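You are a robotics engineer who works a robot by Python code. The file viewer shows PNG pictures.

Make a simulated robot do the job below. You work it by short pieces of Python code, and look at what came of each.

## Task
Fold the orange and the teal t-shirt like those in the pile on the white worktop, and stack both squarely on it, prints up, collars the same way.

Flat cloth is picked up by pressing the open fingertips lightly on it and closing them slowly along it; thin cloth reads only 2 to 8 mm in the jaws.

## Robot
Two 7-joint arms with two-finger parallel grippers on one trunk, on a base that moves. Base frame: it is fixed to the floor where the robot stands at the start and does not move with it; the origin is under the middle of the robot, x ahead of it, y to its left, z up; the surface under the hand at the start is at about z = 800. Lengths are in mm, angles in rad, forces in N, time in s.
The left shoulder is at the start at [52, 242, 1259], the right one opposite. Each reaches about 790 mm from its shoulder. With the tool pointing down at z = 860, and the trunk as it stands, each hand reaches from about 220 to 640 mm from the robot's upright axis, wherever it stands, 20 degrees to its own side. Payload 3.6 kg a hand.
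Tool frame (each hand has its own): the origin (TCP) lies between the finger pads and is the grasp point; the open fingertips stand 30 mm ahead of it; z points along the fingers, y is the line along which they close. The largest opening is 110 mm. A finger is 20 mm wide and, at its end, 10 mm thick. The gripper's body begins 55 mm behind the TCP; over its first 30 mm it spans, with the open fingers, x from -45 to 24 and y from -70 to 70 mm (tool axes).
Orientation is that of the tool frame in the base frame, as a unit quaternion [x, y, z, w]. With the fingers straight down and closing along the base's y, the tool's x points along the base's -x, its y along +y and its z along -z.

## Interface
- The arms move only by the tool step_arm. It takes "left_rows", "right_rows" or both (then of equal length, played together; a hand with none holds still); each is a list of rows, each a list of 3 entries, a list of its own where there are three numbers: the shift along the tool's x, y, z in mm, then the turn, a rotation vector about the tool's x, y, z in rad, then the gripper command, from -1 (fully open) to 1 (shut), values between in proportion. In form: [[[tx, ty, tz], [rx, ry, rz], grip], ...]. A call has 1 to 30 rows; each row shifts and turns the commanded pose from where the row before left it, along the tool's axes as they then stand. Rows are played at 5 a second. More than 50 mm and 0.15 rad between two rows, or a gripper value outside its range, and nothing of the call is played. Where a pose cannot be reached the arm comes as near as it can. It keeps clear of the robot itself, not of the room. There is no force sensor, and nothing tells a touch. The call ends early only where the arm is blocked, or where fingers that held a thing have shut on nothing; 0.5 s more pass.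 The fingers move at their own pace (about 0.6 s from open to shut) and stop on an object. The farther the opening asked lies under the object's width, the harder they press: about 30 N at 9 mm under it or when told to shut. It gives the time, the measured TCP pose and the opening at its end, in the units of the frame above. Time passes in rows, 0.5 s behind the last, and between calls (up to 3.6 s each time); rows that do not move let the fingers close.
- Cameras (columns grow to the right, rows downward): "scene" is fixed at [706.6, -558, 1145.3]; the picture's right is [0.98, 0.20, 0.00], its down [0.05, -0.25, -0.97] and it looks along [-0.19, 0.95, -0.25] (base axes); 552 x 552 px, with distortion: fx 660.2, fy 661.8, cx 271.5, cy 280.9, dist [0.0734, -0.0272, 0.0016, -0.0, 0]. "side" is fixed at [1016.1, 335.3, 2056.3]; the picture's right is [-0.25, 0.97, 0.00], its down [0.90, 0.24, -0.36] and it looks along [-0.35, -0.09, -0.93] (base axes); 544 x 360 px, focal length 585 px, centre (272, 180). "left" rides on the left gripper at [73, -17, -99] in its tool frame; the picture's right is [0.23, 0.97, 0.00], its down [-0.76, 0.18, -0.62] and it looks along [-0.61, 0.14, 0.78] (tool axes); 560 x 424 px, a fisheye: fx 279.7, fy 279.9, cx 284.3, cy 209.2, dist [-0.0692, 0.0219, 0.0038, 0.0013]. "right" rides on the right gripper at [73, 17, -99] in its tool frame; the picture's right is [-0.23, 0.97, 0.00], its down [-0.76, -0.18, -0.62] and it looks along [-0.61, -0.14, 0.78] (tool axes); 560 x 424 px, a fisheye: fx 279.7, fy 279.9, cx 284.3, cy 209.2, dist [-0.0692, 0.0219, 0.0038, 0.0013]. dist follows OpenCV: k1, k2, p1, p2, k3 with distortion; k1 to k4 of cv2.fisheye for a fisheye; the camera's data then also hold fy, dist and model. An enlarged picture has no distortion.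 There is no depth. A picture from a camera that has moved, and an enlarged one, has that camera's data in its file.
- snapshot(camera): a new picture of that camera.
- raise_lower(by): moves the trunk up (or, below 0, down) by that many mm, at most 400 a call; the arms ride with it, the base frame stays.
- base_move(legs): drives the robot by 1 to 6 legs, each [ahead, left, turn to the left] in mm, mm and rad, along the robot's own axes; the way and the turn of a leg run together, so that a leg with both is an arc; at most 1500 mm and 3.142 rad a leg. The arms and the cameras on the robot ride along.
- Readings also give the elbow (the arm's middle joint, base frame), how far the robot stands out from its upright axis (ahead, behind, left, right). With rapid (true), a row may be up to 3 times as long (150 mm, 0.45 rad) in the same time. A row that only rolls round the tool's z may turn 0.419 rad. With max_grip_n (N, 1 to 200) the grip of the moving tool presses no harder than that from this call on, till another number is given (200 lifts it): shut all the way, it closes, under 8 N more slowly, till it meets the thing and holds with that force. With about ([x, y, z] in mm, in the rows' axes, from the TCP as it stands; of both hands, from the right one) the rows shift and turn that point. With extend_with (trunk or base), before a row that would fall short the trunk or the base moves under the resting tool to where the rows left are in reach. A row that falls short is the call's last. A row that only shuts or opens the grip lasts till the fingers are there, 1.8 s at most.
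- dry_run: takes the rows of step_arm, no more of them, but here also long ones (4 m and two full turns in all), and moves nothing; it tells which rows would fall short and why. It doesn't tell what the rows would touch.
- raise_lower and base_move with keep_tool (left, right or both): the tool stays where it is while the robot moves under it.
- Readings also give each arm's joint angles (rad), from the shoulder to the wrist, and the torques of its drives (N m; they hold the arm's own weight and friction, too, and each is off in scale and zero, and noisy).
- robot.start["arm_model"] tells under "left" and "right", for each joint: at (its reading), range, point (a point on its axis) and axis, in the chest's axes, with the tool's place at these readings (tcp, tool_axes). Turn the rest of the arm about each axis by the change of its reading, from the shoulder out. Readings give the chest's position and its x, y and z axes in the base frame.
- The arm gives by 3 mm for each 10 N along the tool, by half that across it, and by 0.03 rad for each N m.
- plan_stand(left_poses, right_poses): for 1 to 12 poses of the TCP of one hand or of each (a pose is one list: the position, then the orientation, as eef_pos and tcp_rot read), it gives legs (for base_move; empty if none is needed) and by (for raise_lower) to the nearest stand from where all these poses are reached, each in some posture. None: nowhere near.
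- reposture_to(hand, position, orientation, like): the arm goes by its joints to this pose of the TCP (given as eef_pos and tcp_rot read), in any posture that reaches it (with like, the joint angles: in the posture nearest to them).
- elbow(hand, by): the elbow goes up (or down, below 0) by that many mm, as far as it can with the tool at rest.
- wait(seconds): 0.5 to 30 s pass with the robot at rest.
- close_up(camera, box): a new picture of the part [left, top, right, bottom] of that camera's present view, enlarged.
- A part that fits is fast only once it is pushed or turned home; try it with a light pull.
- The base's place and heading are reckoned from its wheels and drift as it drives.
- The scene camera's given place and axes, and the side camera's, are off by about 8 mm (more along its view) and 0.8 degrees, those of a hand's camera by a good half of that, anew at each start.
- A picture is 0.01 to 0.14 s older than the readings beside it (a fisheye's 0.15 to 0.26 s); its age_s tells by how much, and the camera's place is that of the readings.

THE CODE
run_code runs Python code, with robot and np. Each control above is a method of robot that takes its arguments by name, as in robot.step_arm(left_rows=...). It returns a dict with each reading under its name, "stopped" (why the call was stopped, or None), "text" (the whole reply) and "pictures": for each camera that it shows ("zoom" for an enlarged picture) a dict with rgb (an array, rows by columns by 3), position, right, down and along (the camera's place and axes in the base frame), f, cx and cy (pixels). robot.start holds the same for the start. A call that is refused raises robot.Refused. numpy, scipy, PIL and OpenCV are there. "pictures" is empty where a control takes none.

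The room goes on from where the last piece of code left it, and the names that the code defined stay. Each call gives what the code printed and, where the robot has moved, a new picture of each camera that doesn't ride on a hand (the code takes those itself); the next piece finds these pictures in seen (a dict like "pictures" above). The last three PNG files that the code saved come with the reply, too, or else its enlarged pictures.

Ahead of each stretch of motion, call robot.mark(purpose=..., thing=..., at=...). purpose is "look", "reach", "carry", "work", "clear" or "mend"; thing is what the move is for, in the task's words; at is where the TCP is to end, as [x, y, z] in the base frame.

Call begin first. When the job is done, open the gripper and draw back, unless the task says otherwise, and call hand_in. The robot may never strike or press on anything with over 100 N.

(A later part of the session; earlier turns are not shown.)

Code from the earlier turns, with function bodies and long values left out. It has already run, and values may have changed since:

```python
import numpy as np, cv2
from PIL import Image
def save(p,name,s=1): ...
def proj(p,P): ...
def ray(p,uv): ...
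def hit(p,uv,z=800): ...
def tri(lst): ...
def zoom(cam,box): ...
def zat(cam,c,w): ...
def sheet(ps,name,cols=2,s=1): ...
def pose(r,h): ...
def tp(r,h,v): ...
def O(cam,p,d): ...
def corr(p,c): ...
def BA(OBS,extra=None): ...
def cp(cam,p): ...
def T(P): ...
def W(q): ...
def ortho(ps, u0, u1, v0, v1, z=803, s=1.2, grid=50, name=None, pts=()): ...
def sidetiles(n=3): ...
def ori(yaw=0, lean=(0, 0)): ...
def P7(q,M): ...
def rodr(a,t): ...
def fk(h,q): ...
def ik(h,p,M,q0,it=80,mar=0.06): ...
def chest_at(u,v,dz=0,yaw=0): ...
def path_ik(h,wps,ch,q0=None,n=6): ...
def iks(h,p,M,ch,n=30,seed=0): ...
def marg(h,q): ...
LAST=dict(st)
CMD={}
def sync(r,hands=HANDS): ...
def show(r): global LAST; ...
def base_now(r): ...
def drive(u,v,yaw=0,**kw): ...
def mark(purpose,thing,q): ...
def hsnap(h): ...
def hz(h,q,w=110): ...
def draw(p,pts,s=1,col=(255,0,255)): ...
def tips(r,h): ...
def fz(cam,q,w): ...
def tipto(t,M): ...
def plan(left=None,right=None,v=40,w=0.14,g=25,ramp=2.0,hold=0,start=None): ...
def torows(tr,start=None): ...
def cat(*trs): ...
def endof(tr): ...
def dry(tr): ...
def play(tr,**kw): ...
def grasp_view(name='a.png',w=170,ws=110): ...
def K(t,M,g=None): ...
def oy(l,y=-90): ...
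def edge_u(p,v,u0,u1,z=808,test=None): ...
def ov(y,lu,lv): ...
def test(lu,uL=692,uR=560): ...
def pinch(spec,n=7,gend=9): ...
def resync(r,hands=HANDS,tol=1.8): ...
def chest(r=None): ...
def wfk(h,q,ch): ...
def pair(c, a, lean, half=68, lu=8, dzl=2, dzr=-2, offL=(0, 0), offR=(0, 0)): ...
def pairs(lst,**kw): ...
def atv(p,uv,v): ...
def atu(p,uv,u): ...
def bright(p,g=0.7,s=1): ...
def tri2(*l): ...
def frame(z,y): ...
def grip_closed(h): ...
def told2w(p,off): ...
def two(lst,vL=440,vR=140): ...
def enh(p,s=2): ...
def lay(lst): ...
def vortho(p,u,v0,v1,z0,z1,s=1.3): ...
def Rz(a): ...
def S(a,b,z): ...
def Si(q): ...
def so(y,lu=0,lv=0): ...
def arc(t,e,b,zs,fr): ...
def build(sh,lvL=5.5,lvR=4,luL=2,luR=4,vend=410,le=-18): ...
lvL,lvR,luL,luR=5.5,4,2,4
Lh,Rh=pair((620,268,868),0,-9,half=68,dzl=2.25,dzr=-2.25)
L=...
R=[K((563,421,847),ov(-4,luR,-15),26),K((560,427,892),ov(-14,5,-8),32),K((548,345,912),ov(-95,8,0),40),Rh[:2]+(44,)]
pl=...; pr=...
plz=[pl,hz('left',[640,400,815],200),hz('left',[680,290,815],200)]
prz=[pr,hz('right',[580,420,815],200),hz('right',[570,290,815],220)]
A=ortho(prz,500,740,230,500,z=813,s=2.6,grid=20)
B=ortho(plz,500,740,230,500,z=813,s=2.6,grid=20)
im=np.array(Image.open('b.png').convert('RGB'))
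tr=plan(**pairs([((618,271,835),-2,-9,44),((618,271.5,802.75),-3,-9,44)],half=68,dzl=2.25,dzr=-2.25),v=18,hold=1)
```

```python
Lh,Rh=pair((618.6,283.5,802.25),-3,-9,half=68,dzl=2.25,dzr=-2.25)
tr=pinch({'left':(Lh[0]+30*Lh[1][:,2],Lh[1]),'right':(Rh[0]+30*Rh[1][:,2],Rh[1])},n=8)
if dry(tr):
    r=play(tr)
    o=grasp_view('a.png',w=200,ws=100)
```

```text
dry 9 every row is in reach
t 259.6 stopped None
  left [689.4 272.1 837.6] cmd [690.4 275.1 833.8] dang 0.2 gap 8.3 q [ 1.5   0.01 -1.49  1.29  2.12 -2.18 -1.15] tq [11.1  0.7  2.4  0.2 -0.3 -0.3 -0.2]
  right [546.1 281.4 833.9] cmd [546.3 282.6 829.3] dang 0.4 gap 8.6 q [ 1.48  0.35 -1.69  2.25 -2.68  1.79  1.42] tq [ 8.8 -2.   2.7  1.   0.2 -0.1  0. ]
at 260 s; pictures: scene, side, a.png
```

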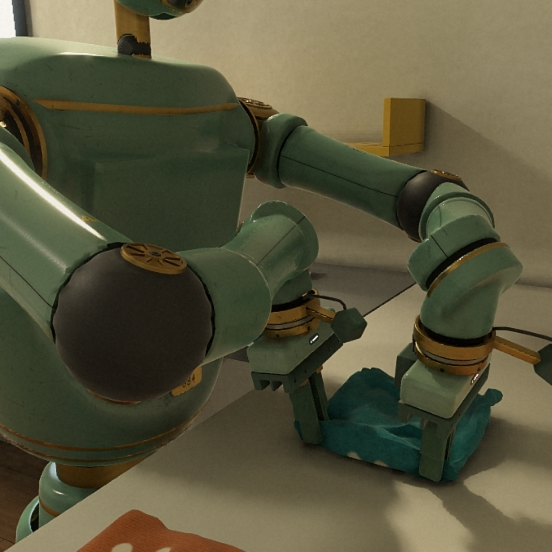

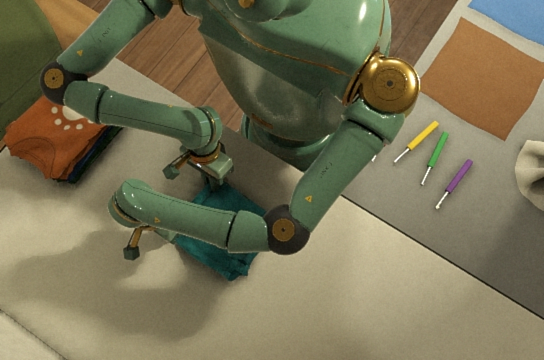

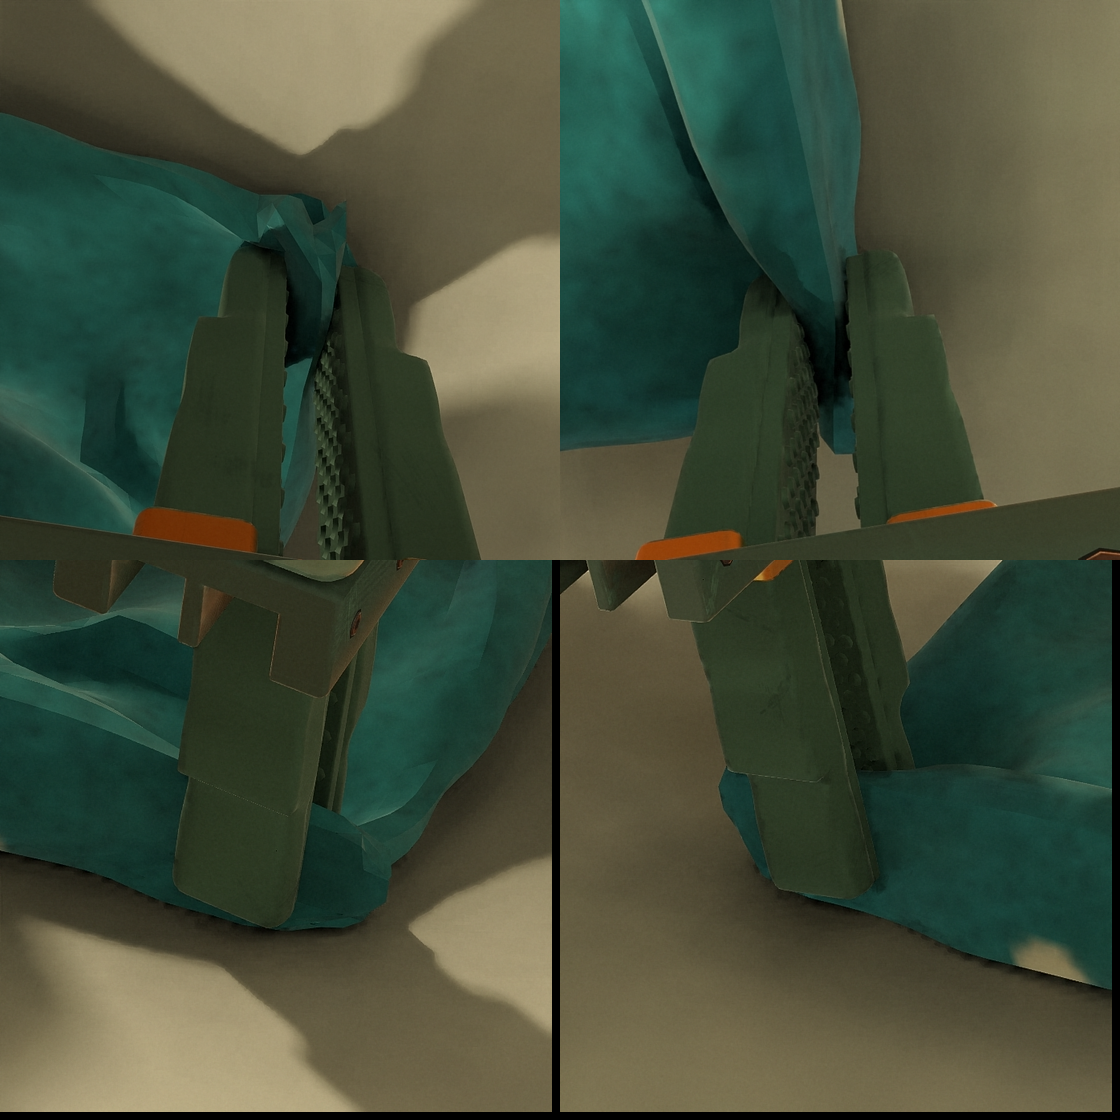

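```python
resync(LAST,tol=6)
print(T(LAST['chest position']))
tr=plan(**pairs([((620,298,875),-3,-4,0),((624,335,965),-3,2,0),((655,325,1050),12,8,0),((755,265,1090),52,12,0),((838,215,1097),90,15,0)],half=68,dzl=2,dzr=-2),v=30,w=0.11)
ok=dry(tr)
```

```text
[ 281.969  293.972 1124.   ]
dry 24 every row is in reach
at 260 s; pictures: scene, side
```

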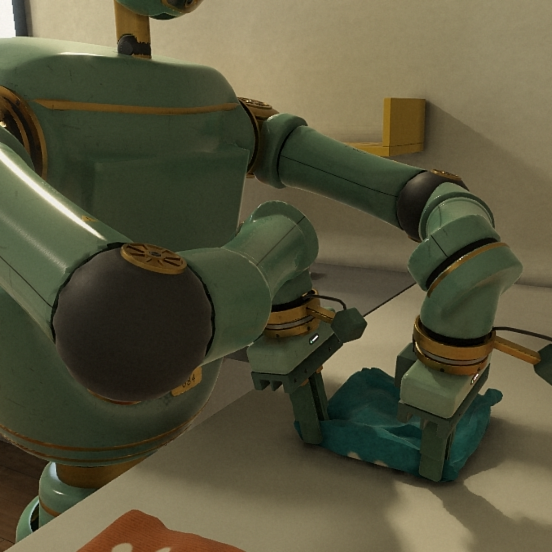

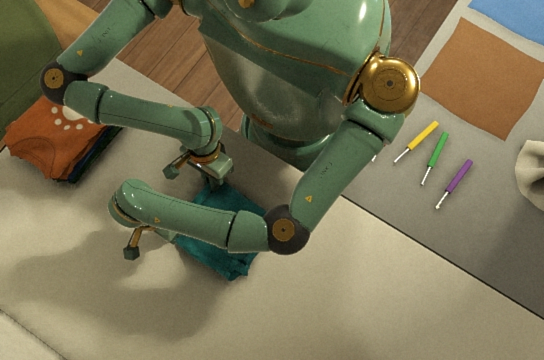

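```python
mark('carry','teal t-shirt',[838,215,1126])
r=play(tr)
sc=fz('scene',[838,215,1000],330)
sheet([sc,hsnap('left'),hsnap('right'),fz('side',[838,215,1000],150)],'a.png')
```

```text
t 265.4 stopped None
  left [ 830.7  286.3 1127.3] cmd [ 830.3  287.1 1127.7] dang 0.3 gap 6.7 q [ 2.15  0.04 -1.55  0.95  2.32 -1.87 -0.04] tq [16.2  2.4  4.8 -1.8 -0.2  0.  -0.1]
  right [ 830.6  142.6 1124.8] cmd [ 830.3  142.9 1123.7] dang 0.2 gap 7.4 q [ 2.21  0.48 -1.66  1.27 -1.9   1.81 -1.34] tq [17.  -1.7  6.8 -1.7 -0.1 -0.1  0. ]
at 267 s; pictures: scene, side, a.png
```

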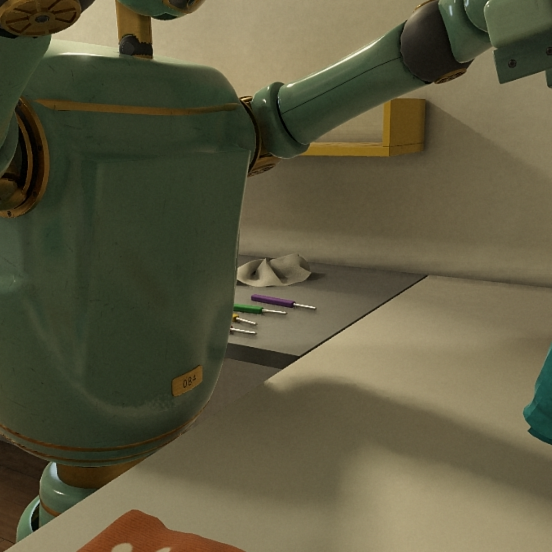

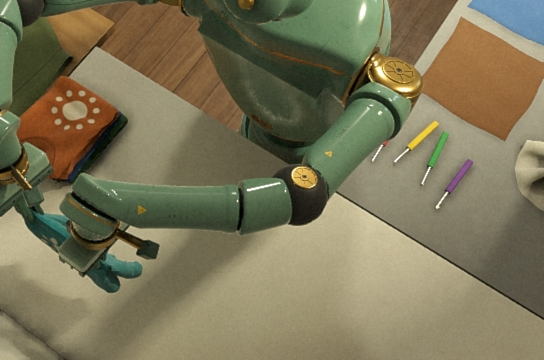

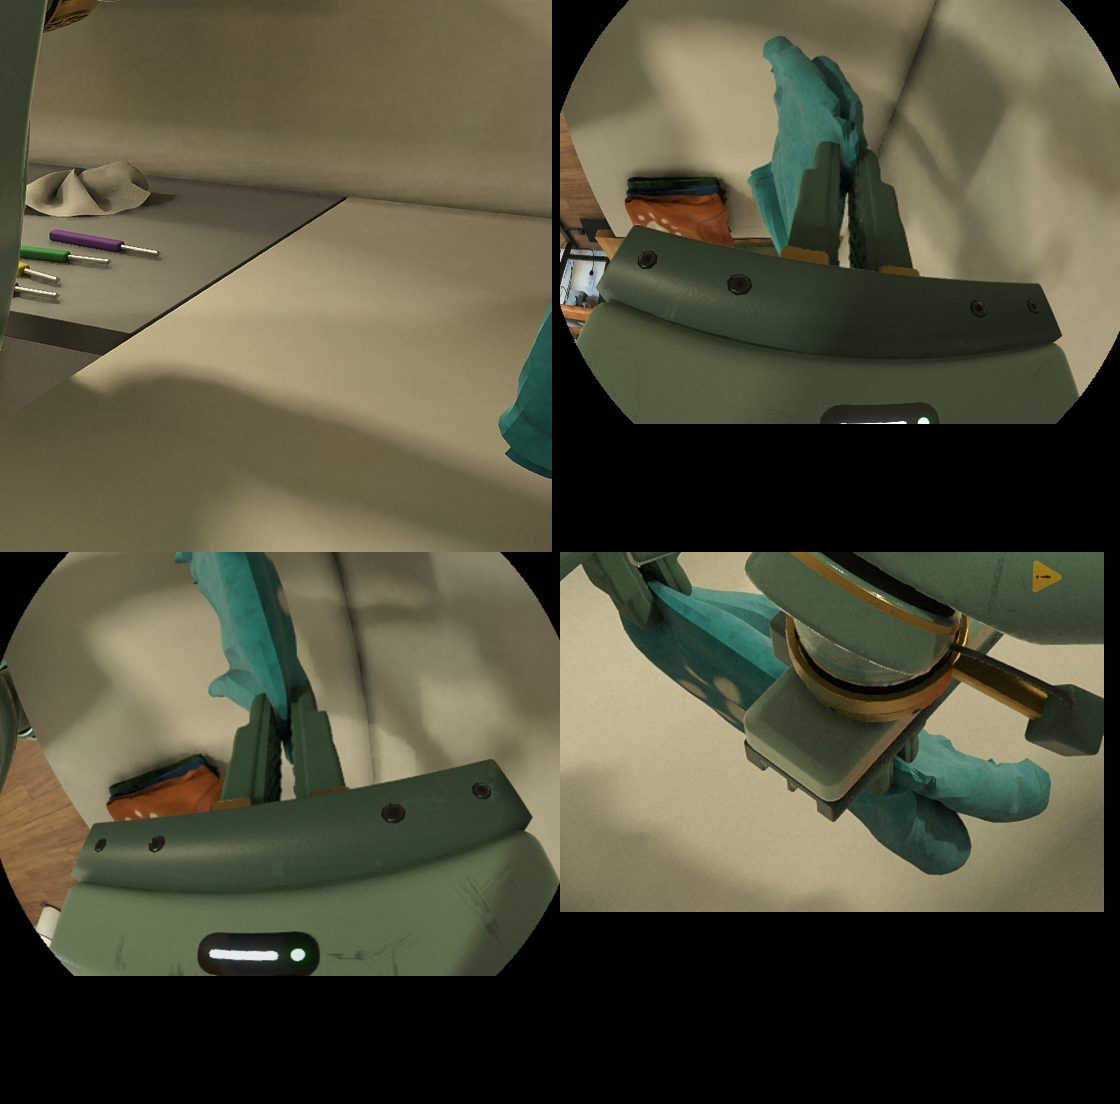

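```python
zl=hz('left',[820,290,950],170); zs=fz('side',[825,290,930],75); zr=hz('right',[810,170,930],200); zc=cp('scene',zoom('scene',[452,360,552,460]))
zl2=hz('left',[800,130,900],110)
sheet([zl,zs,zr,zl2],'a.png')
Image.fromarray(np.asarray(zc['rgb']).astype(np.uint8)).save('b.png')
print([p['rgb'].shape for p in (zl,zs,zr,zl2,zc)])
```

```text
[(560, 560, 3), (360, 544, 3), (560, 560, 3), (560, 560, 3), (552, 552, 3)]
at 267 s; pictures: a.png, b.png
```

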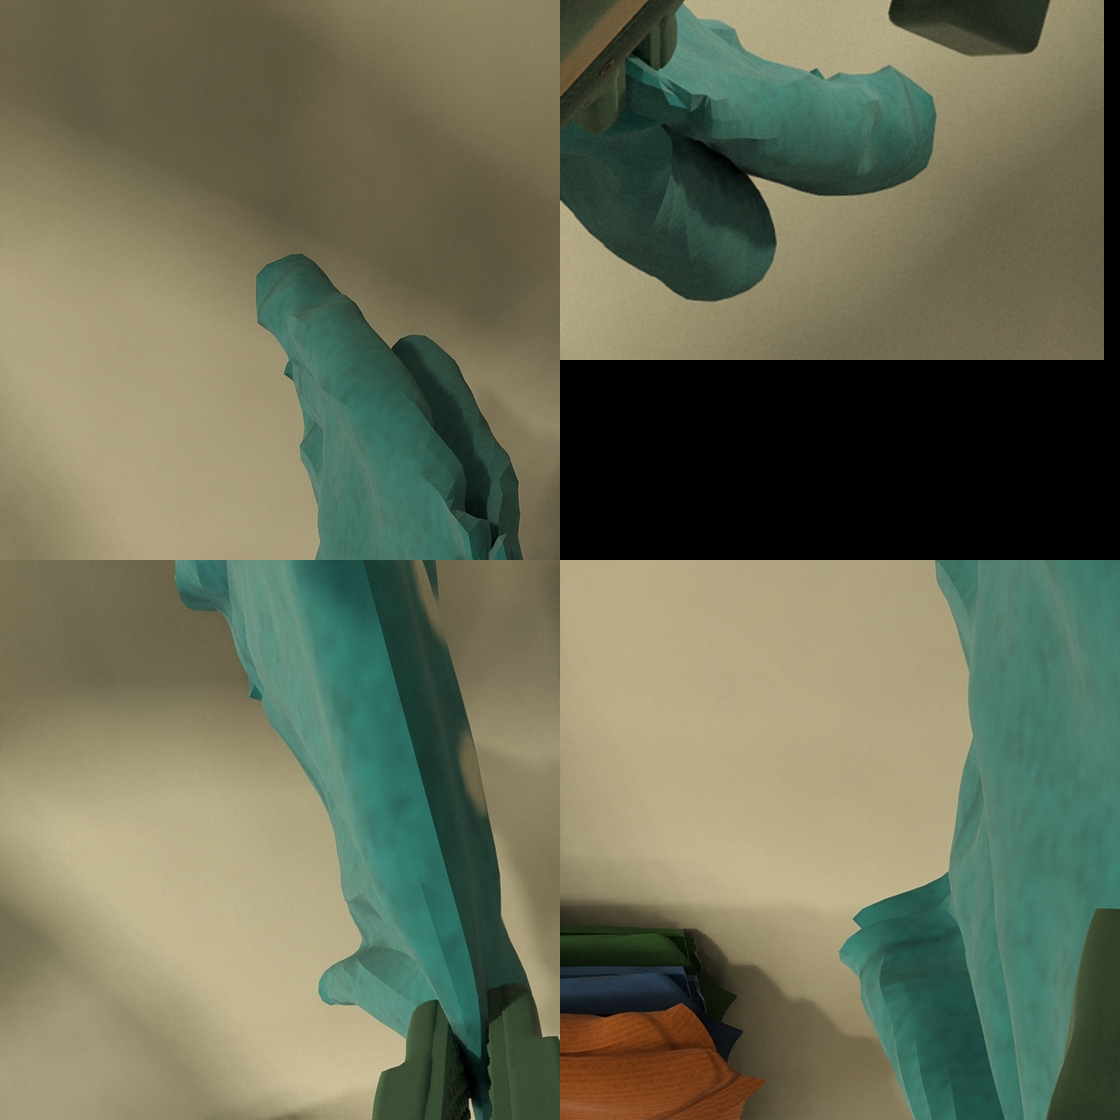

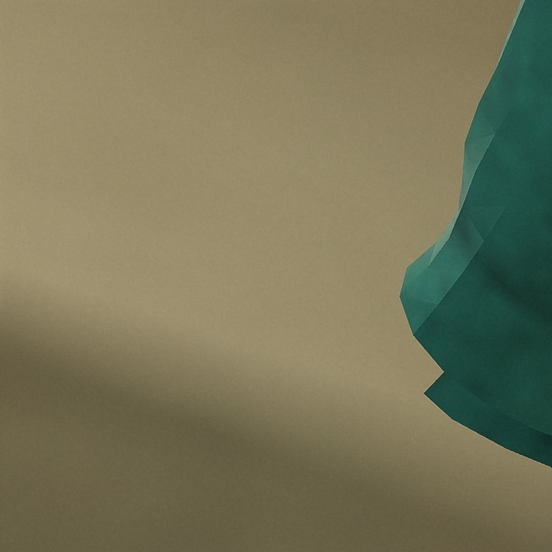

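```python
print('hem corner a',tri2((zl,(257,277)),(zs,(889-560,66))))
print('hem corner b',tri2((zl,(290,254)),(zs,(934-560,100))))
print('hem corner c',tri2((zl,(320,268)),(zs,(928-560,170))))
print('small tab',tri2((zl,(285,374)),(zs,(814-560,69))), tri2((zl,(285,374)),(zr,(250,697-560))))
print('shoulder',tri2((zl,(415,336)),(zs,(775-560,245))))
print('right hem corner',tri2((zl2,(840-560,950-560)),(zr,(320,992-560))), tri2((zl2,(840-560,950-560)),(zc,(400,296))))
print('right hem tab',tri2((zl2,(853-560,920-560)),(zc,(424,393))))
print('orange collar tip',[hit(zl2,(766-560,1081-560),z) for z in (870,)])
```

```text
hem corner a (array([ 796.9,  326.9, 1060.4]), array([2.5, 2.5]))
hem corner b (array([ 799.9,  329.4, 1034. ]), array([2.5, 2.5]))
hem corner c (array([812.1, 313.4, 955.2]), array([4.4, 4.4]))
small tab (array([804.9, 274.4, 950.4]), array([0.2, 0.2])) (array([805.5, 259.5, 907.7]), array([1.3, 1.3]))
shoulder (array([847.1, 297.7, 960.3]), array([0.2, 0.2]))
right hem corner (array([789.6, 138.7, 950.9]), array([1., 1.])) (array([788.1, 136.3, 948.5]), array([2.5, 2.5]))
right hem tab (array([791.6, 136.8, 936.2]), array([2.4, 2.4]))
orange collar tip [array([ 718.401, -251.501,  870.   ])]
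at 267 s; pictures: none, as the robot has not moved
```

```python
def th(p,uv,z):
    d=T(ray(p,uv)); o=T(p['position']); return (o+d*(z-o[2])/d[2]).round(1)
for z in (910,935,960):
    print(z,'L a',th(zl,(257,277),z),'L b',th(zl,(290,254),z),'S a',th(zs,(329,66),z),'S b',th(zs,(374,100),z),'S c',th(zs,(368,170),z),'| sh L',th(zl,(415,336),z),'S',th(zs,(215,245),z))
print(T(zl['position']),T(zs['position']),T(zr['position']))
pr=hsnap('right'); pl=hsnap('left')
zr3=cp('right',zoom('right',[130,0,330,150]))
sheet([zr3,pr,hz('left',[830,260,1020],280),fz('side',[825,215,960],130)],'a.png')
```

```text
910 L a [795.8 292.8 910. ] L b [807.4 302.3 910. ] S a [791.2 277.3 910. ] S b [791.8 293.4 910. ] S c [807.9 303.9 910. ] | sh L [858.2 284.  910. ] S [846.9 282.  910. ]
935 L a [795.6 298.7 935. ] L b [806.2 307.4 935. ] S a [792.5 285.3 935. ] S b [793.1 301.  935. ] S c [808.9 311.3 935. ] | sh L [852.7 290.7 935. ] S [846.9 289.9 935. ]
960 L a [795.5 304.6 960. ] L b [805.1 312.5 960. ] S a [793.8 293.3 960. ] S b [794.4 308.7 960. ] S c [809.8 318.7 960. ] | sh L [847.2 297.4 960. ] S [847.  297.8 960. ]
[ 793.986  361.82  1201.178] [ 850.537  643.354 2055.922] [ 816.402  194.257 1226.592]
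at 267 s; pictures: a.png
```

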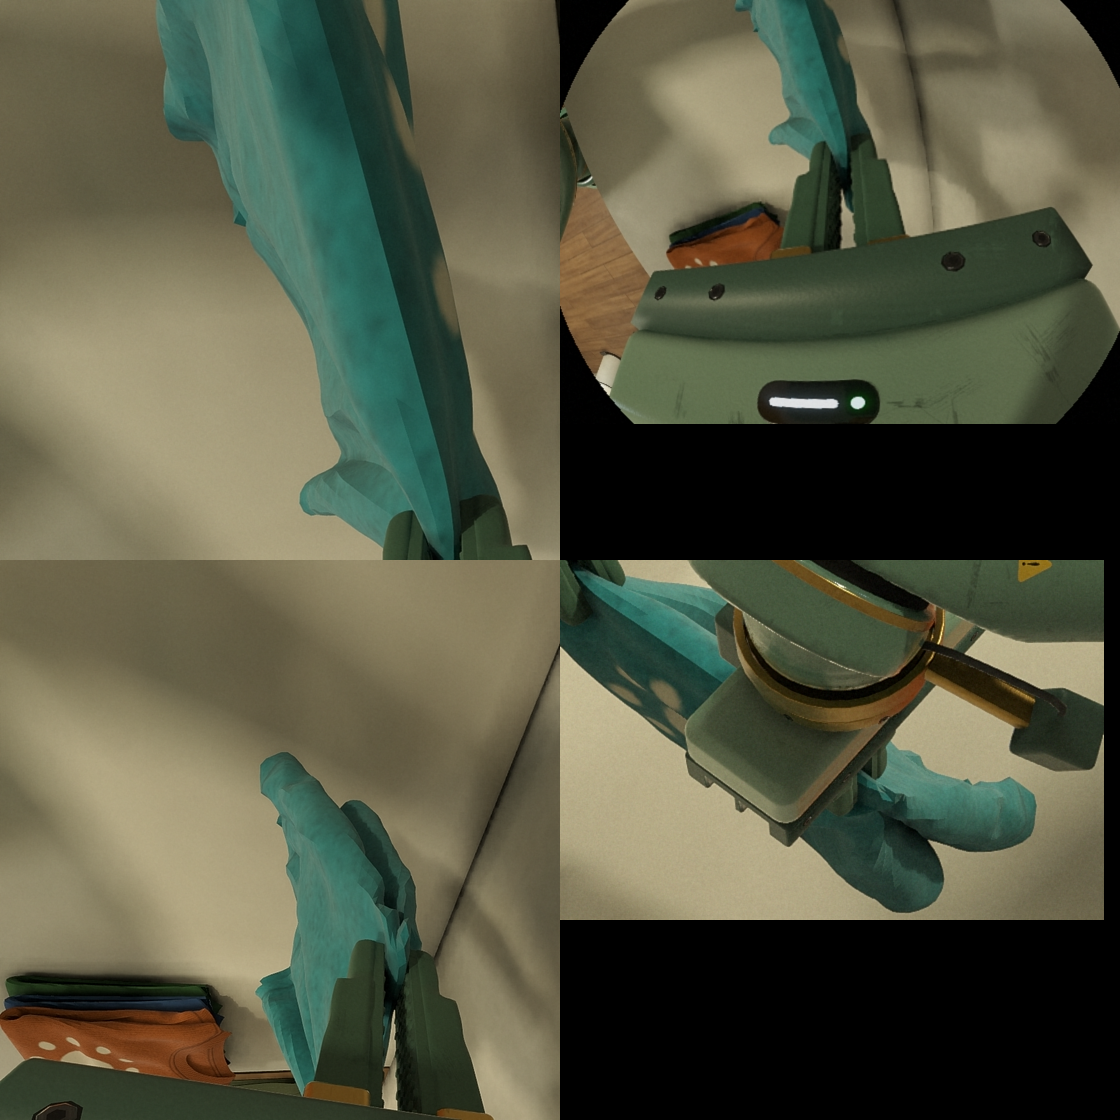

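```python
mark('carry','teal t-shirt',[760,-72,1126])
r=drive(132,8)
grip_closed('left'); grip_closed('right')
pl=hsnap('left'); pr=hsnap('right')
zl=hz('left',[680,-40,900],330); zr=hz('right',[680,-90,900],330)
sheet([zl,zr,pl,pr],'a.png')
print(CMD)
```

```text
t 269.4 stopped None
  left [ 752.2   -0.1 1127.3] cmd [ 752.2   -0.1 1127.3] dang 0.0 gap 6.7 q [ 2.15  0.04 -1.55  0.95  2.32 -1.87 -0.04] tq [16.4  1.8  4.9 -2.  -0.2  0.  -0.1]
  right [ 751.2 -143.4 1124.6] cmd [ 751.2 -143.4 1124.6] dang 0.0 gap 7.4 q [ 2.21  0.48 -1.66  1.27 -1.9   1.81 -1.34] tq [17.3 -0.8  7.  -1.8 -0.1 -0.2  0. ]
  base (array([126.357,   9.757]), np.float64(-0.0008547474879753714)) chest [ 205.   10. 1124.] [ 0.922 -0.325 -0.21 ]
{'left': [array([ 752.198,   -0.125, 1127.3  ]), array([[ 0.022,  0.966,  0.259],
       [ 0.991,  0.013, -0.134],
       [-0.133,  0.26 , -0.956]]), 0.0], 'right': [array([ 751.206, -143.429, 1124.6  ]), array([[-0.014,  0.966,  0.259],
       [ 0.99 , -0.023,  0.141],
       [ 0.142,  0.258, -0.956]]), 0.0]}
at 270 s; pictures: scene, side, a.png
```

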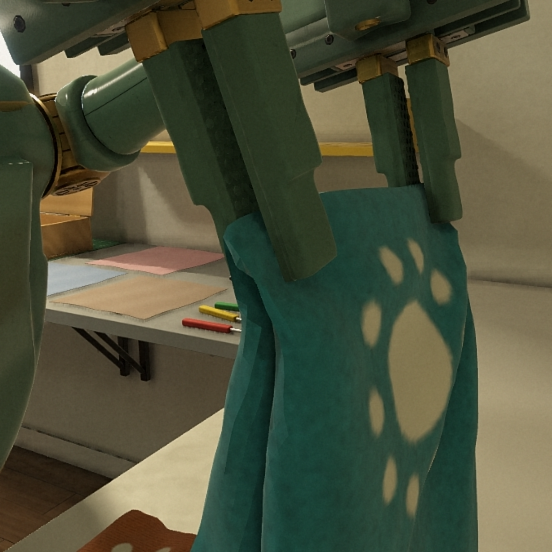

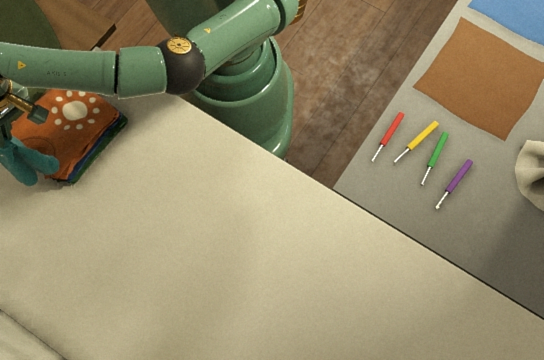

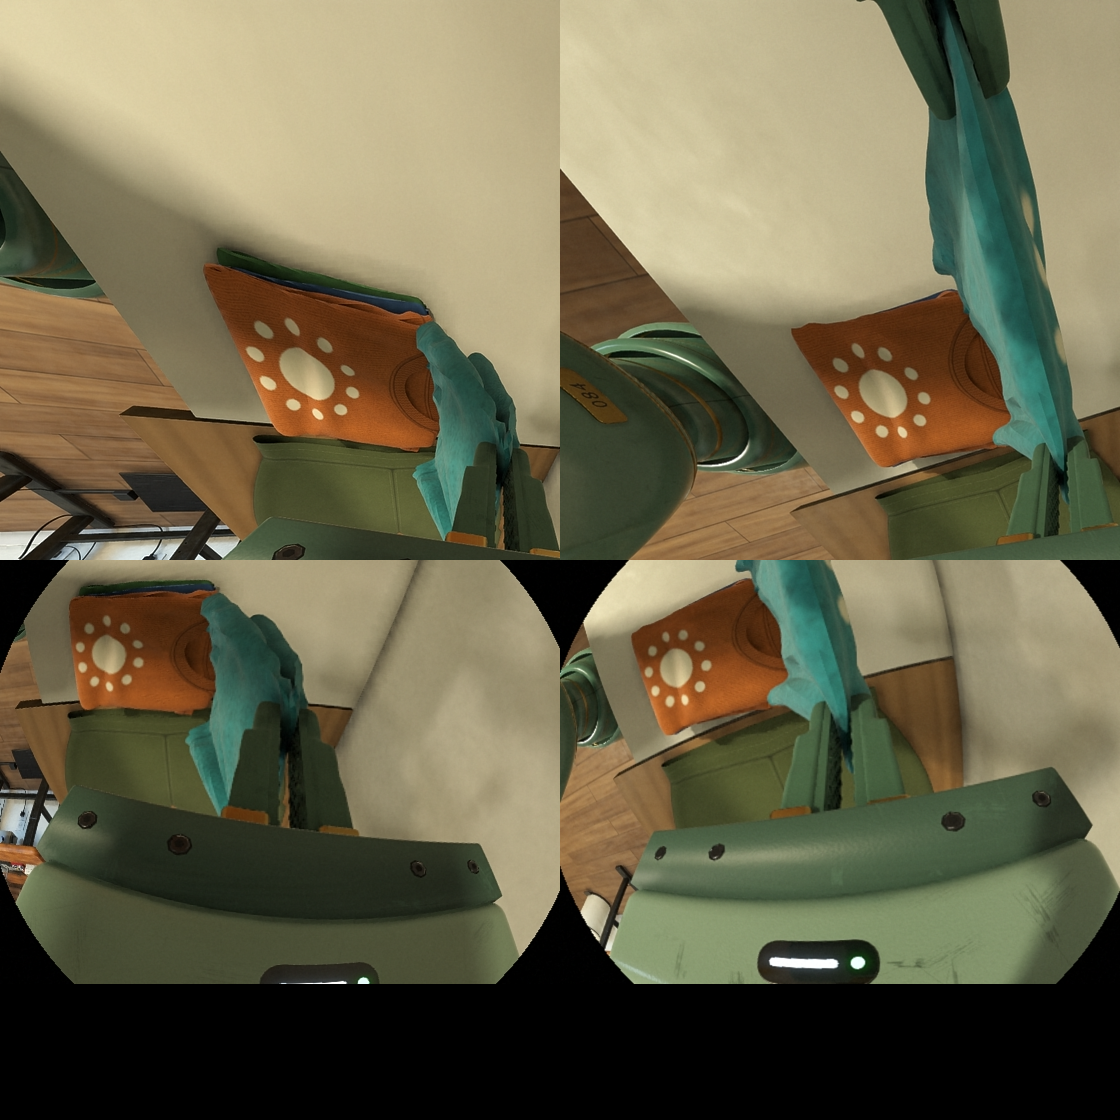

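```python
zl=hz('left',[640,-65,875],170); zr=hz('right',[640,-70,875],150)
sheet([zl,zr],'a.png')
im=np.array(Image.open('a.png').convert('RGB')); im=(255*(im/255.)**0.7).astype(np.uint8); Image.fromarray(im).save('a.png')
A=ortho(zl,490,800,-200,60,z=876,s=2.2,grid=20); B=ortho(zr,490,800,-200,60,z=876,s=2.2,grid=20)
Image.fromarray(np.hstack([A,B])).save('b.png')
from scipy import ndimage as ndi
def dots(p):
    a=np.asarray(p['rgb']).astype(float); R_,G_,B_=a[...,0],a[...,1],a[...,2]
    org=(R_>1.5*G_)&(R_>50); filled=ndi.binary_fill_holes(ndi.binary_closing(org,iterations=1)); lab,n=ndi.label(filled&~org&(G_>70))
    out=[]
    for i in range(1,n+1):
        yy,xx=np.nonzero(lab==i)
        if len(yy)>40: out.append((xx.mean()+.5,yy.mean()+.5,len(yy)))
    return out
dl_,dr_=dots(zl),dots(zr)
for a in dl_:
    pa=th(zl,a[:2],876); b=min(dr_,key=lambda b:np.linalg.norm(th(zr,b[:2],876)-pa))
    print(a[2],tri2((zl,a[:2]),(zr,b[:2])))
```

```text
541 (array([593.2, -24. , 861.3]), array([0.1, 0.1]))
721 (array([566.6, -32.4, 860.7]), array([0.3, 0.3]))
545 (array([620.3, -34.8, 867.1]), array([0.1, 0.1]))
659 (array([550.4, -57.4, 861.2]), array([0.3, 0.3]))
6574 (array([593.1, -70.9, 862.6]), array([0.2, 0.2]))
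344 (array([636.5, -59.5, 864.4]), array([0.4, 0.4]))
593 (array([551.4, -87. , 864.3]), array([0.1, 0.1]))
425 (array([635.9, -88.2, 860.1]), array([0.7, 0.7]))
465 (array([ 568. , -110.8,  865.4]), array([0.2, 0.2]))
410 (array([ 618.8, -111.2,  865.5]), array([0.6, 0.6]))
310 (array([ 592.5, -118.4,  870. ]), array([0.4, 0.4]))
at 270 s; pictures: a.png, b.png
```

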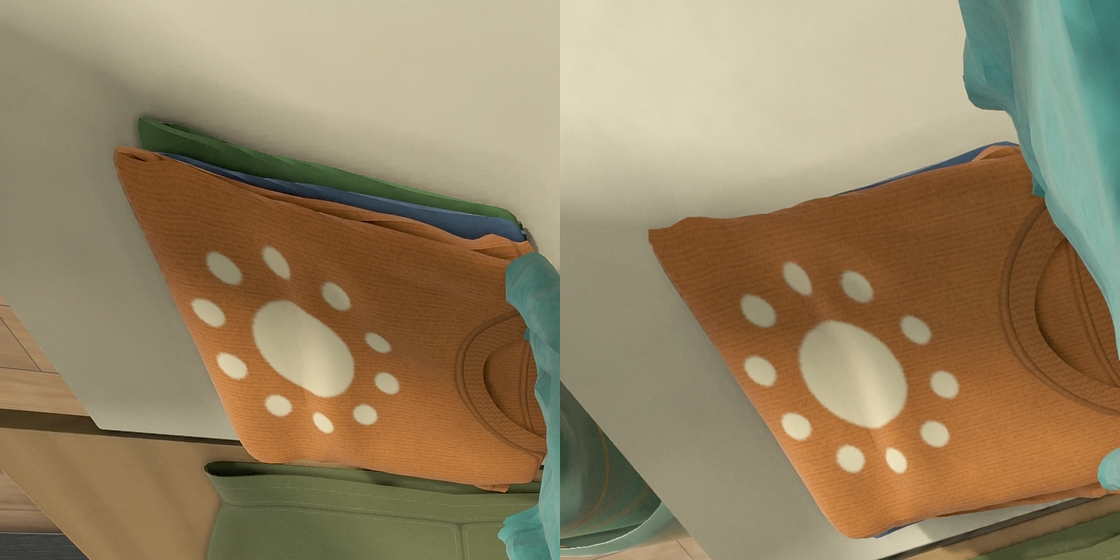

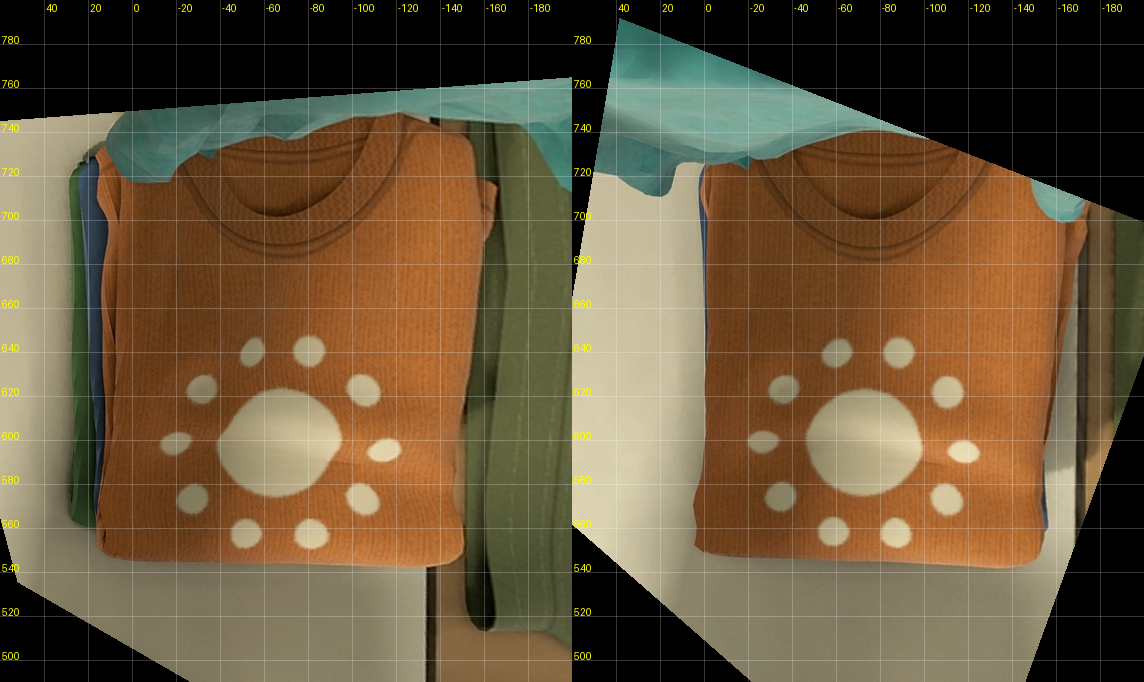

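```python
cl=hz('left',[412,-177,800],40); cr=hz('right',[412,-177,800],40)
cs=cp('scene',zoom('scene',[60,470,220,552])); sd=fz('side',[600,-50,865],80)
sheet([cl,cr,cs,sd],'a.png')
ds=dots(sd); print(len(ds))
for a in dl_:
    pa=th(zl,a[:2],868)
    if ds:
        b=min(ds,key=lambda b:np.linalg.norm(th(sd,b[:2],868)-pa)); c=min(dr_,key=lambda b:np.linalg.norm(th(zr,b[:2],868)-pa))
        print(a[2],th(sd,b[:2],868),tri2((zr,c[:2]),(sd,b[:2])))
```

```text
9
541 [592.6 -17.5 868. ] (array([590.9, -23.3, 857.1]), array([0.7, 0.7]))
721 [566.2 -25.2 868. ] (array([564. , -31.8, 855.8]), array([0.7, 0.7]))
545 [618.1 -30.9 868. ] (array([617.7, -34.1, 862. ]), array([0.8, 0.8]))
659 [549.9 -49.8 868. ] (array([547.2, -57. , 855.3]), array([0.5, 0.5]))
6574 [592.7 -65.6 868. ] (array([591.3, -70.8, 858.9]), array([0.6, 0.6]))
344 [634.8 -53.3 868. ] (array([633.6, -59. , 858. ]), array([0.6, 0.6]))
593 [549.9 -49.8 868. ] (array([531.3, -84.5, 814.1]), array([5.3, 5.3]))
425 [635.2 -78.9 868. ] (array([632.7, -88.2, 852.4]), array([0.3, 0.3]))
465 [ 589.8 -114.8  868. ] (array([ 587. , -106.6,  888.6]), array([7.9, 7.9]))
410 [ 617.2 -104.7  868. ] (array([ 615.1, -111.8,  856.8]), array([0.1, 0.1]))
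310 [ 589.8 -114.8  868. ] (array([ 588.3, -119.2,  861. ]), array([0.1, 0.1]))
at 270 s; pictures: a.png
```

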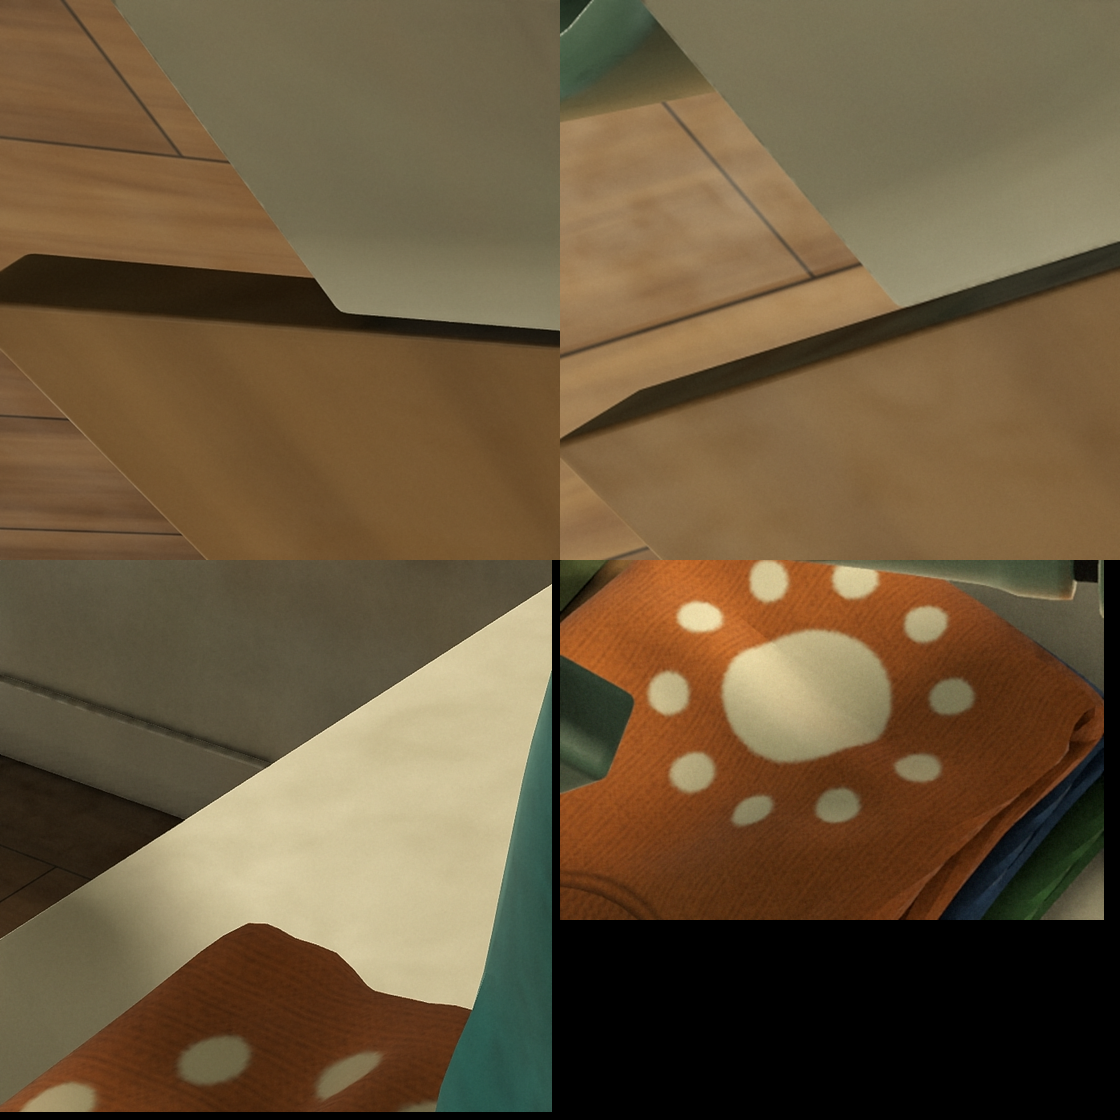

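```python
print('corner',tri2((cl,(340,312)),(cr,(900-560,307))),th(cl,(340,312),800),th(cr,(340,307),800))
for uv,k in (((214,500),1),((350,514),0)):
    a=dl_[k]; pa=th(zl,a[:2],868); b=min(ds,key=lambda b:np.linalg.norm(th(sd,b[:2],868)-pa)); c=min(dr_,key=lambda b:np.linalg.norm(th(zr,b[:2],868)-pa))
    print(tri2((cs,uv),(sd,b[:2])),tri2((cs,uv),(zl,a[:2])),tri2((cs,uv),(zr,c[:2])))
print('green left edge',[th(zl,q,808) for q in ((143,119),(300,158),(512,211))])
print('orange fold corners',tri2((zl,(115,152)),(zr,(649-560,231))),tri2((zl,(252,460)),(zr,(852-560,537))))
for z in (855,865): print(z,[th(zl,q,z) for q in ((115,152),(180,312),(250,458))],[th(zr,q,z) for q in ((89,231),(180,390),(290,536))])
print('collar',tri2((zl,(455,362)),(zr,(1002-560,280))))
```

```text
corner (array([ 411.8, -184.5,  796.1]), array([0.3, 0.3])) [ 415.1 -181.9  800. ] [ 414.5 -183.7  800. ]
(array([565.4, -26.8, 865.4]), array([0.2, 0.2])) (array([569.2, -30.2, 868.6]), array([0.5, 0.5])) (array([572.7, -34.3, 872.7]), array([0.1, 0.1]))
(array([592.3, -18.3, 866.7]), array([0., 0.])) (array([595.8, -21.7, 870. ]), array([0.4, 0.4])) (array([598.8, -26.2, 874.2]), array([0.4, 0.4]))
green left edge [array([533.4,  17.1, 808. ]), array([603. ,  17.7, 808. ]), array([721.8,  18.6, 808. ])]
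orange fold corners (array([540.2,   9.2, 856.6]), array([1.2, 1.2])) (array([ 543.1, -152.2,  871. ]), array([1.7, 1.7]))
855 [array([538.1,   8.8, 855. ]), array([532.9, -62.1, 855. ]), array([ 532. , -162.2,  855. ])] [array([540.7,   9.5, 855. ]), array([532.1, -62.5, 855. ]), array([ 535.7, -153.8,  855. ])]
865 [array([543.3,  10.7, 865. ]), array([538.1, -58.1, 865. ]), array([ 537.4, -155.3,  865. ])] [array([546. ,   6.8, 865. ]), array([537.7, -63.3, 865. ]), array([ 541.1, -152.1,  865. ])]
collar (array([689.9, -52.1, 892.9]), array([4.2, 4.2]))
at 270 s; pictures: none, as the robot has not moved
```

```python
vc=-73
P=[((772,vc,1068),90,18,0),((768,vc,1040),90,20,0),((714,vc,1017),90,22,0),((644,vc,968),90,25,0),((596,vc,918),90,26,0)]
tr=plan(**pairs(P,half=68,dzl=1.5,dzr=-2),v=20)
fin=plan(**pairs([((564,vc,887),90,27,0)],half=68,dzl=1.5,dzr=-2),v=14,start=endof(tr))
if dry(cat(tr,fin)):
    mark('carry','teal t-shirt',[552,-73,914])
    r=play(tr)
    zl=hz('left',[680,-65,890],300); zr=hz('right',[680,-70,890],300)
    sd=fz('side',[650,-60,880],130); cs=cp('scene',zoom('scene',[0,252,400,552]))
    sheet([zl,zr,sd,cs],'a.png')
```

```text
dry 22 every row is in reach
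t 274.2 stopped None
  left [582.8  -1.  946.4] cmd [582.9  -1.  946.2] dang 0.4 gap 6.7 q [ 2.04  0.26 -1.82  2.07  1.66 -1.52  0.79] tq [13.2  1.   6.  -1.7 -0.2 -0.3 -0.1]
  right [ 583.1 -144.5  943.1] cmd [ 582.9 -145.   942.7] dang 0.2 gap 7.4 q [ 1.92  0.87 -1.75  2.36 -2.46  1.54 -0.46] tq [11.3 -1.3  6.6  0.  -0.3 -0.1 -0. ]
at 276 s; pictures: scene, side, a.png
```

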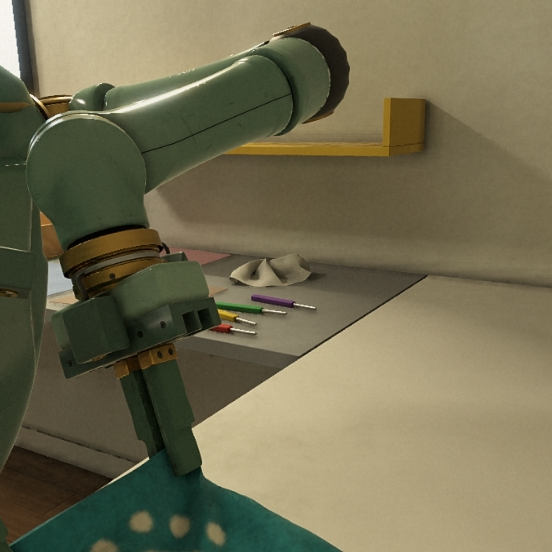

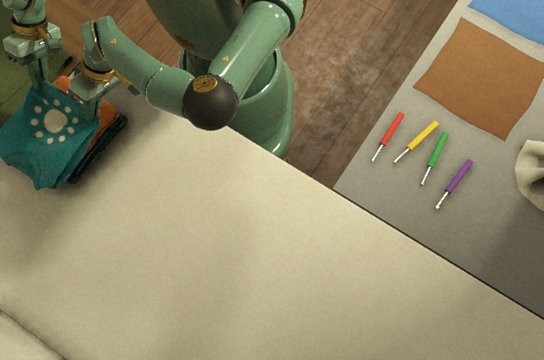

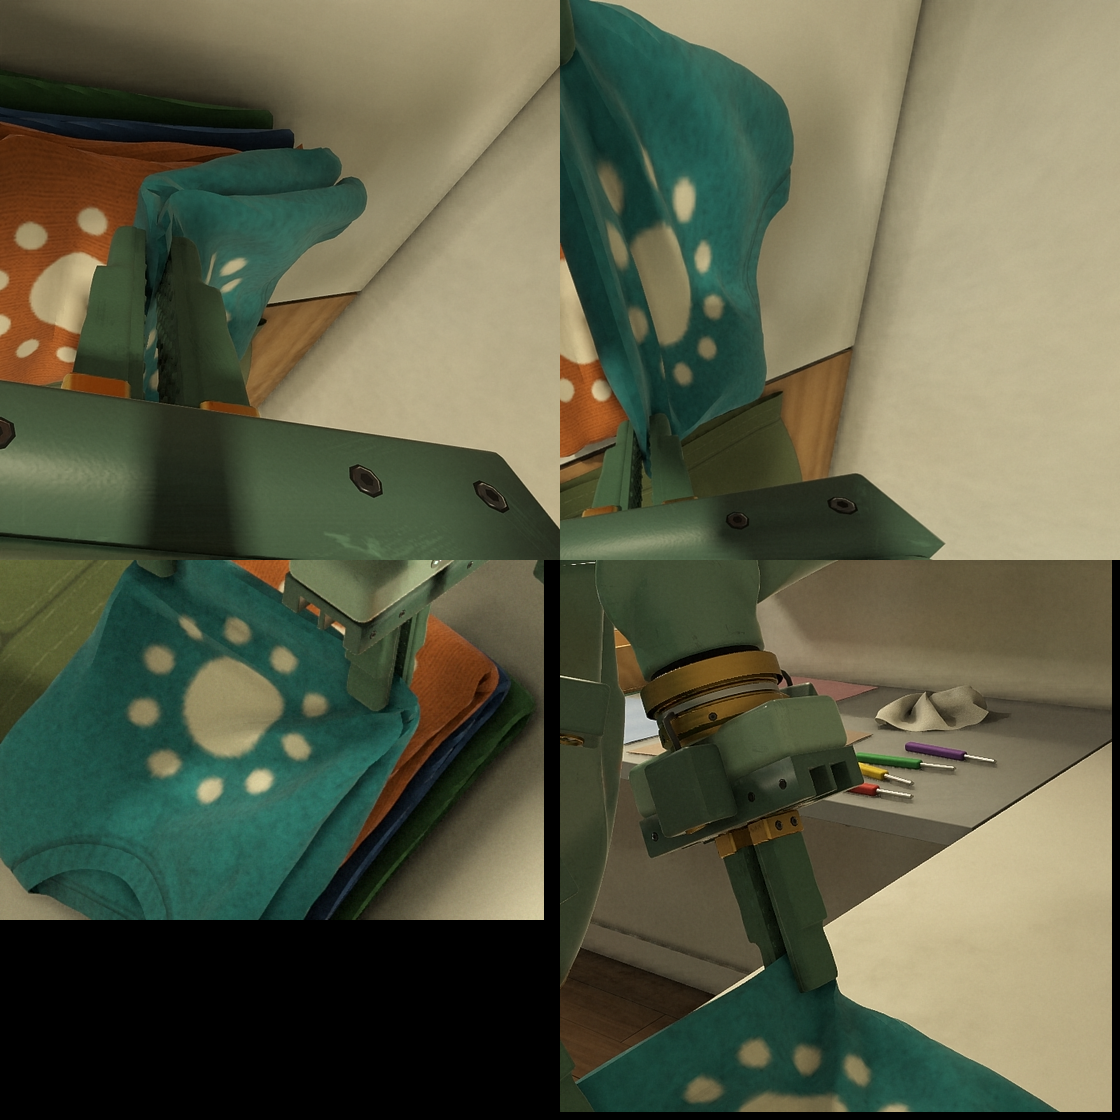

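```python
tl=sidetiles(4)
A=ortho(tl,480,830,-220,80,z=880,s=2.2,grid=20)
sd=fz('side',[740,-60,870],110)
B=ortho([hsnap('left'),zl],480,830,-220,80,z=870,s=2.2,grid=20)
Image.fromarray(np.hstack([A,B])).save('a.png')
zl2=hz('left',[740,0,860],130)
sheet([sd,zl2],'b.png')
im=np.array(Image.open('b.png').convert('RGB')); im=(255*(im/255.)**0.7).astype(np.uint8); Image.fromarray(im).save('b.png')
```

```text
at 284 s; pictures: a.png, b.png
```

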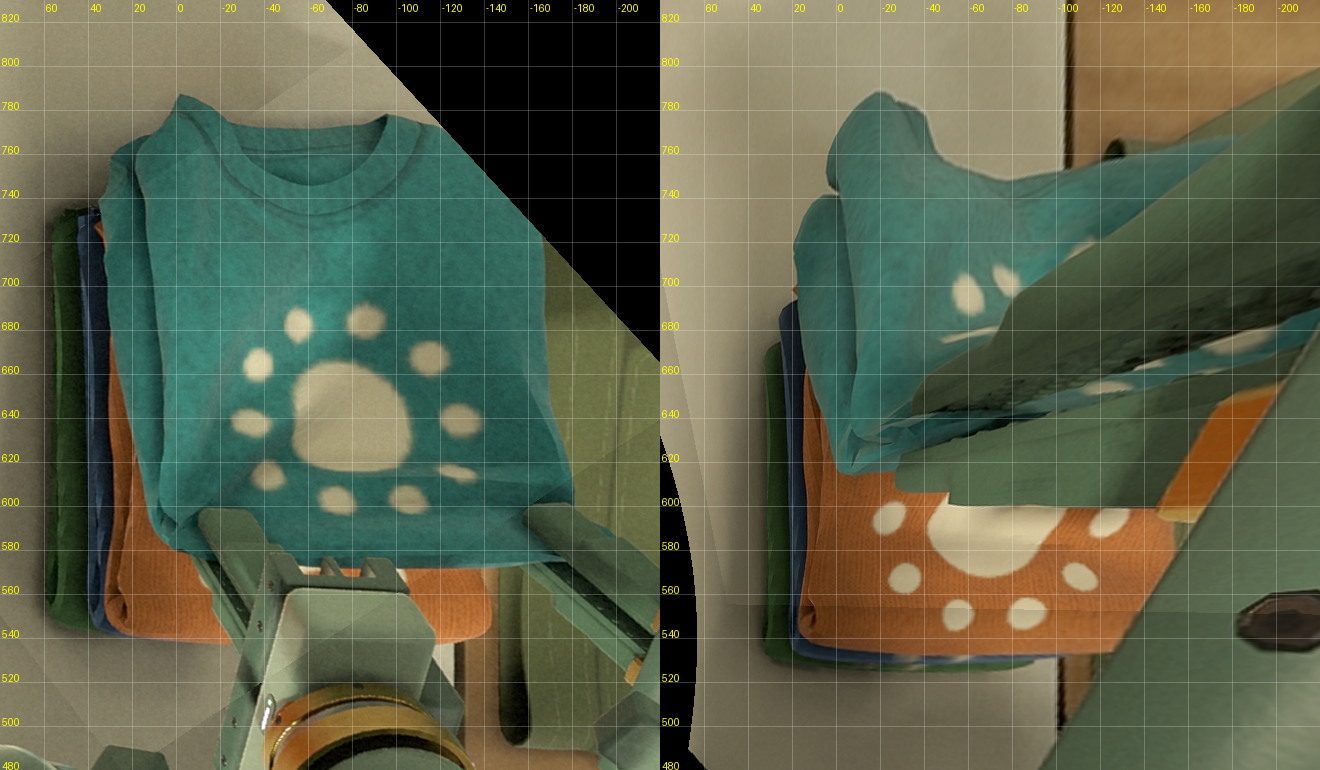

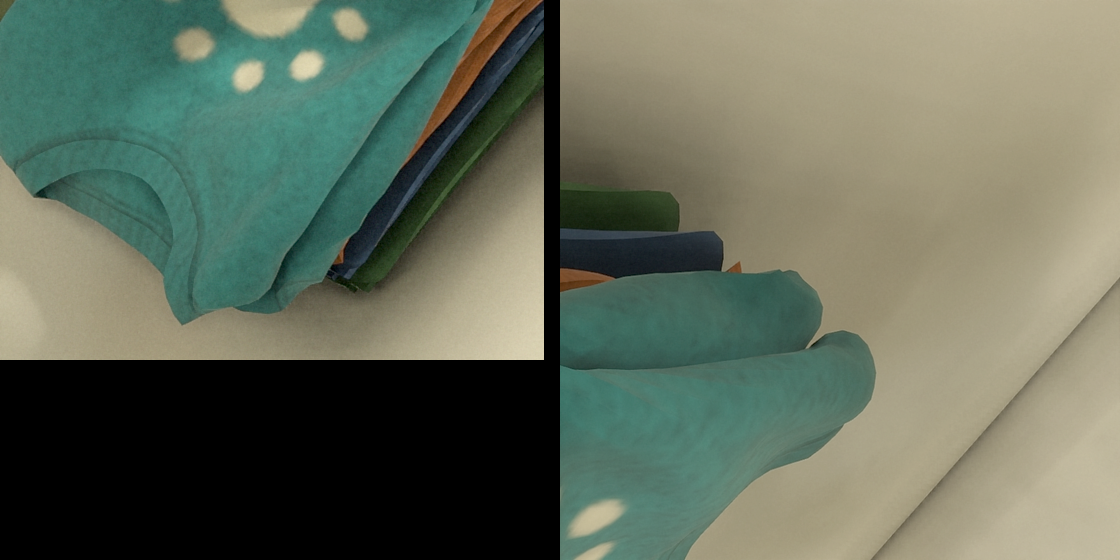

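```python
vc=-74
fin=plan(**pairs([((564,vc,886),90,27,0)],half=68,dzl=1.5,dzr=-2),v=12,hold=1)
if dry(fin):
    r=play(fin)
    tl=sidetiles(4)
    A=ortho(tl,480,830,-220,80,z=885,s=2.2,grid=20)
    zl=hz('left',[600,0,870],280)
    B=ortho([hsnap('left'),zl],480,830,-220,80,z=870,s=2.2,grid=20)
    Image.fromarray(np.hstack([A,B])).save('a.png')
    sheet([zl,hz('right',[570,-120,880],280),fz('side',[640,-50,875],150),cp('scene',zoom('scene',[0,400,220,552]))],'b.png')
    im=np.array(Image.open('b.png').convert('RGB')); im=(255*(im/255.)**0.7).astype(np.uint8); Image.fromarray(im).save('b.png')
```

```text
dry 7 every row is in reach
t 285.1 stopped None
  left [550.5  -2.2 914.5] cmd [550.4  -2.  913.9] dang 0.3 gap 6.8 q [ 2.    0.21 -1.88  2.17  1.55 -1.55  0.96] tq [12.4  1.3  5.6 -0.7 -0.1 -0.3 -0.1]
  right [ 550.4 -145.5  910.8] cmd [ 550.4 -146.   910.4] dang 0.4 gap 7.6 q [ 1.85  0.88 -1.82  2.48 -2.65  1.56 -0.33] tq [10.8 -1.3  6.   1.1 -0.3  0.2  0.1]
at 292 s; pictures: scene, side, a.png, b.png
```

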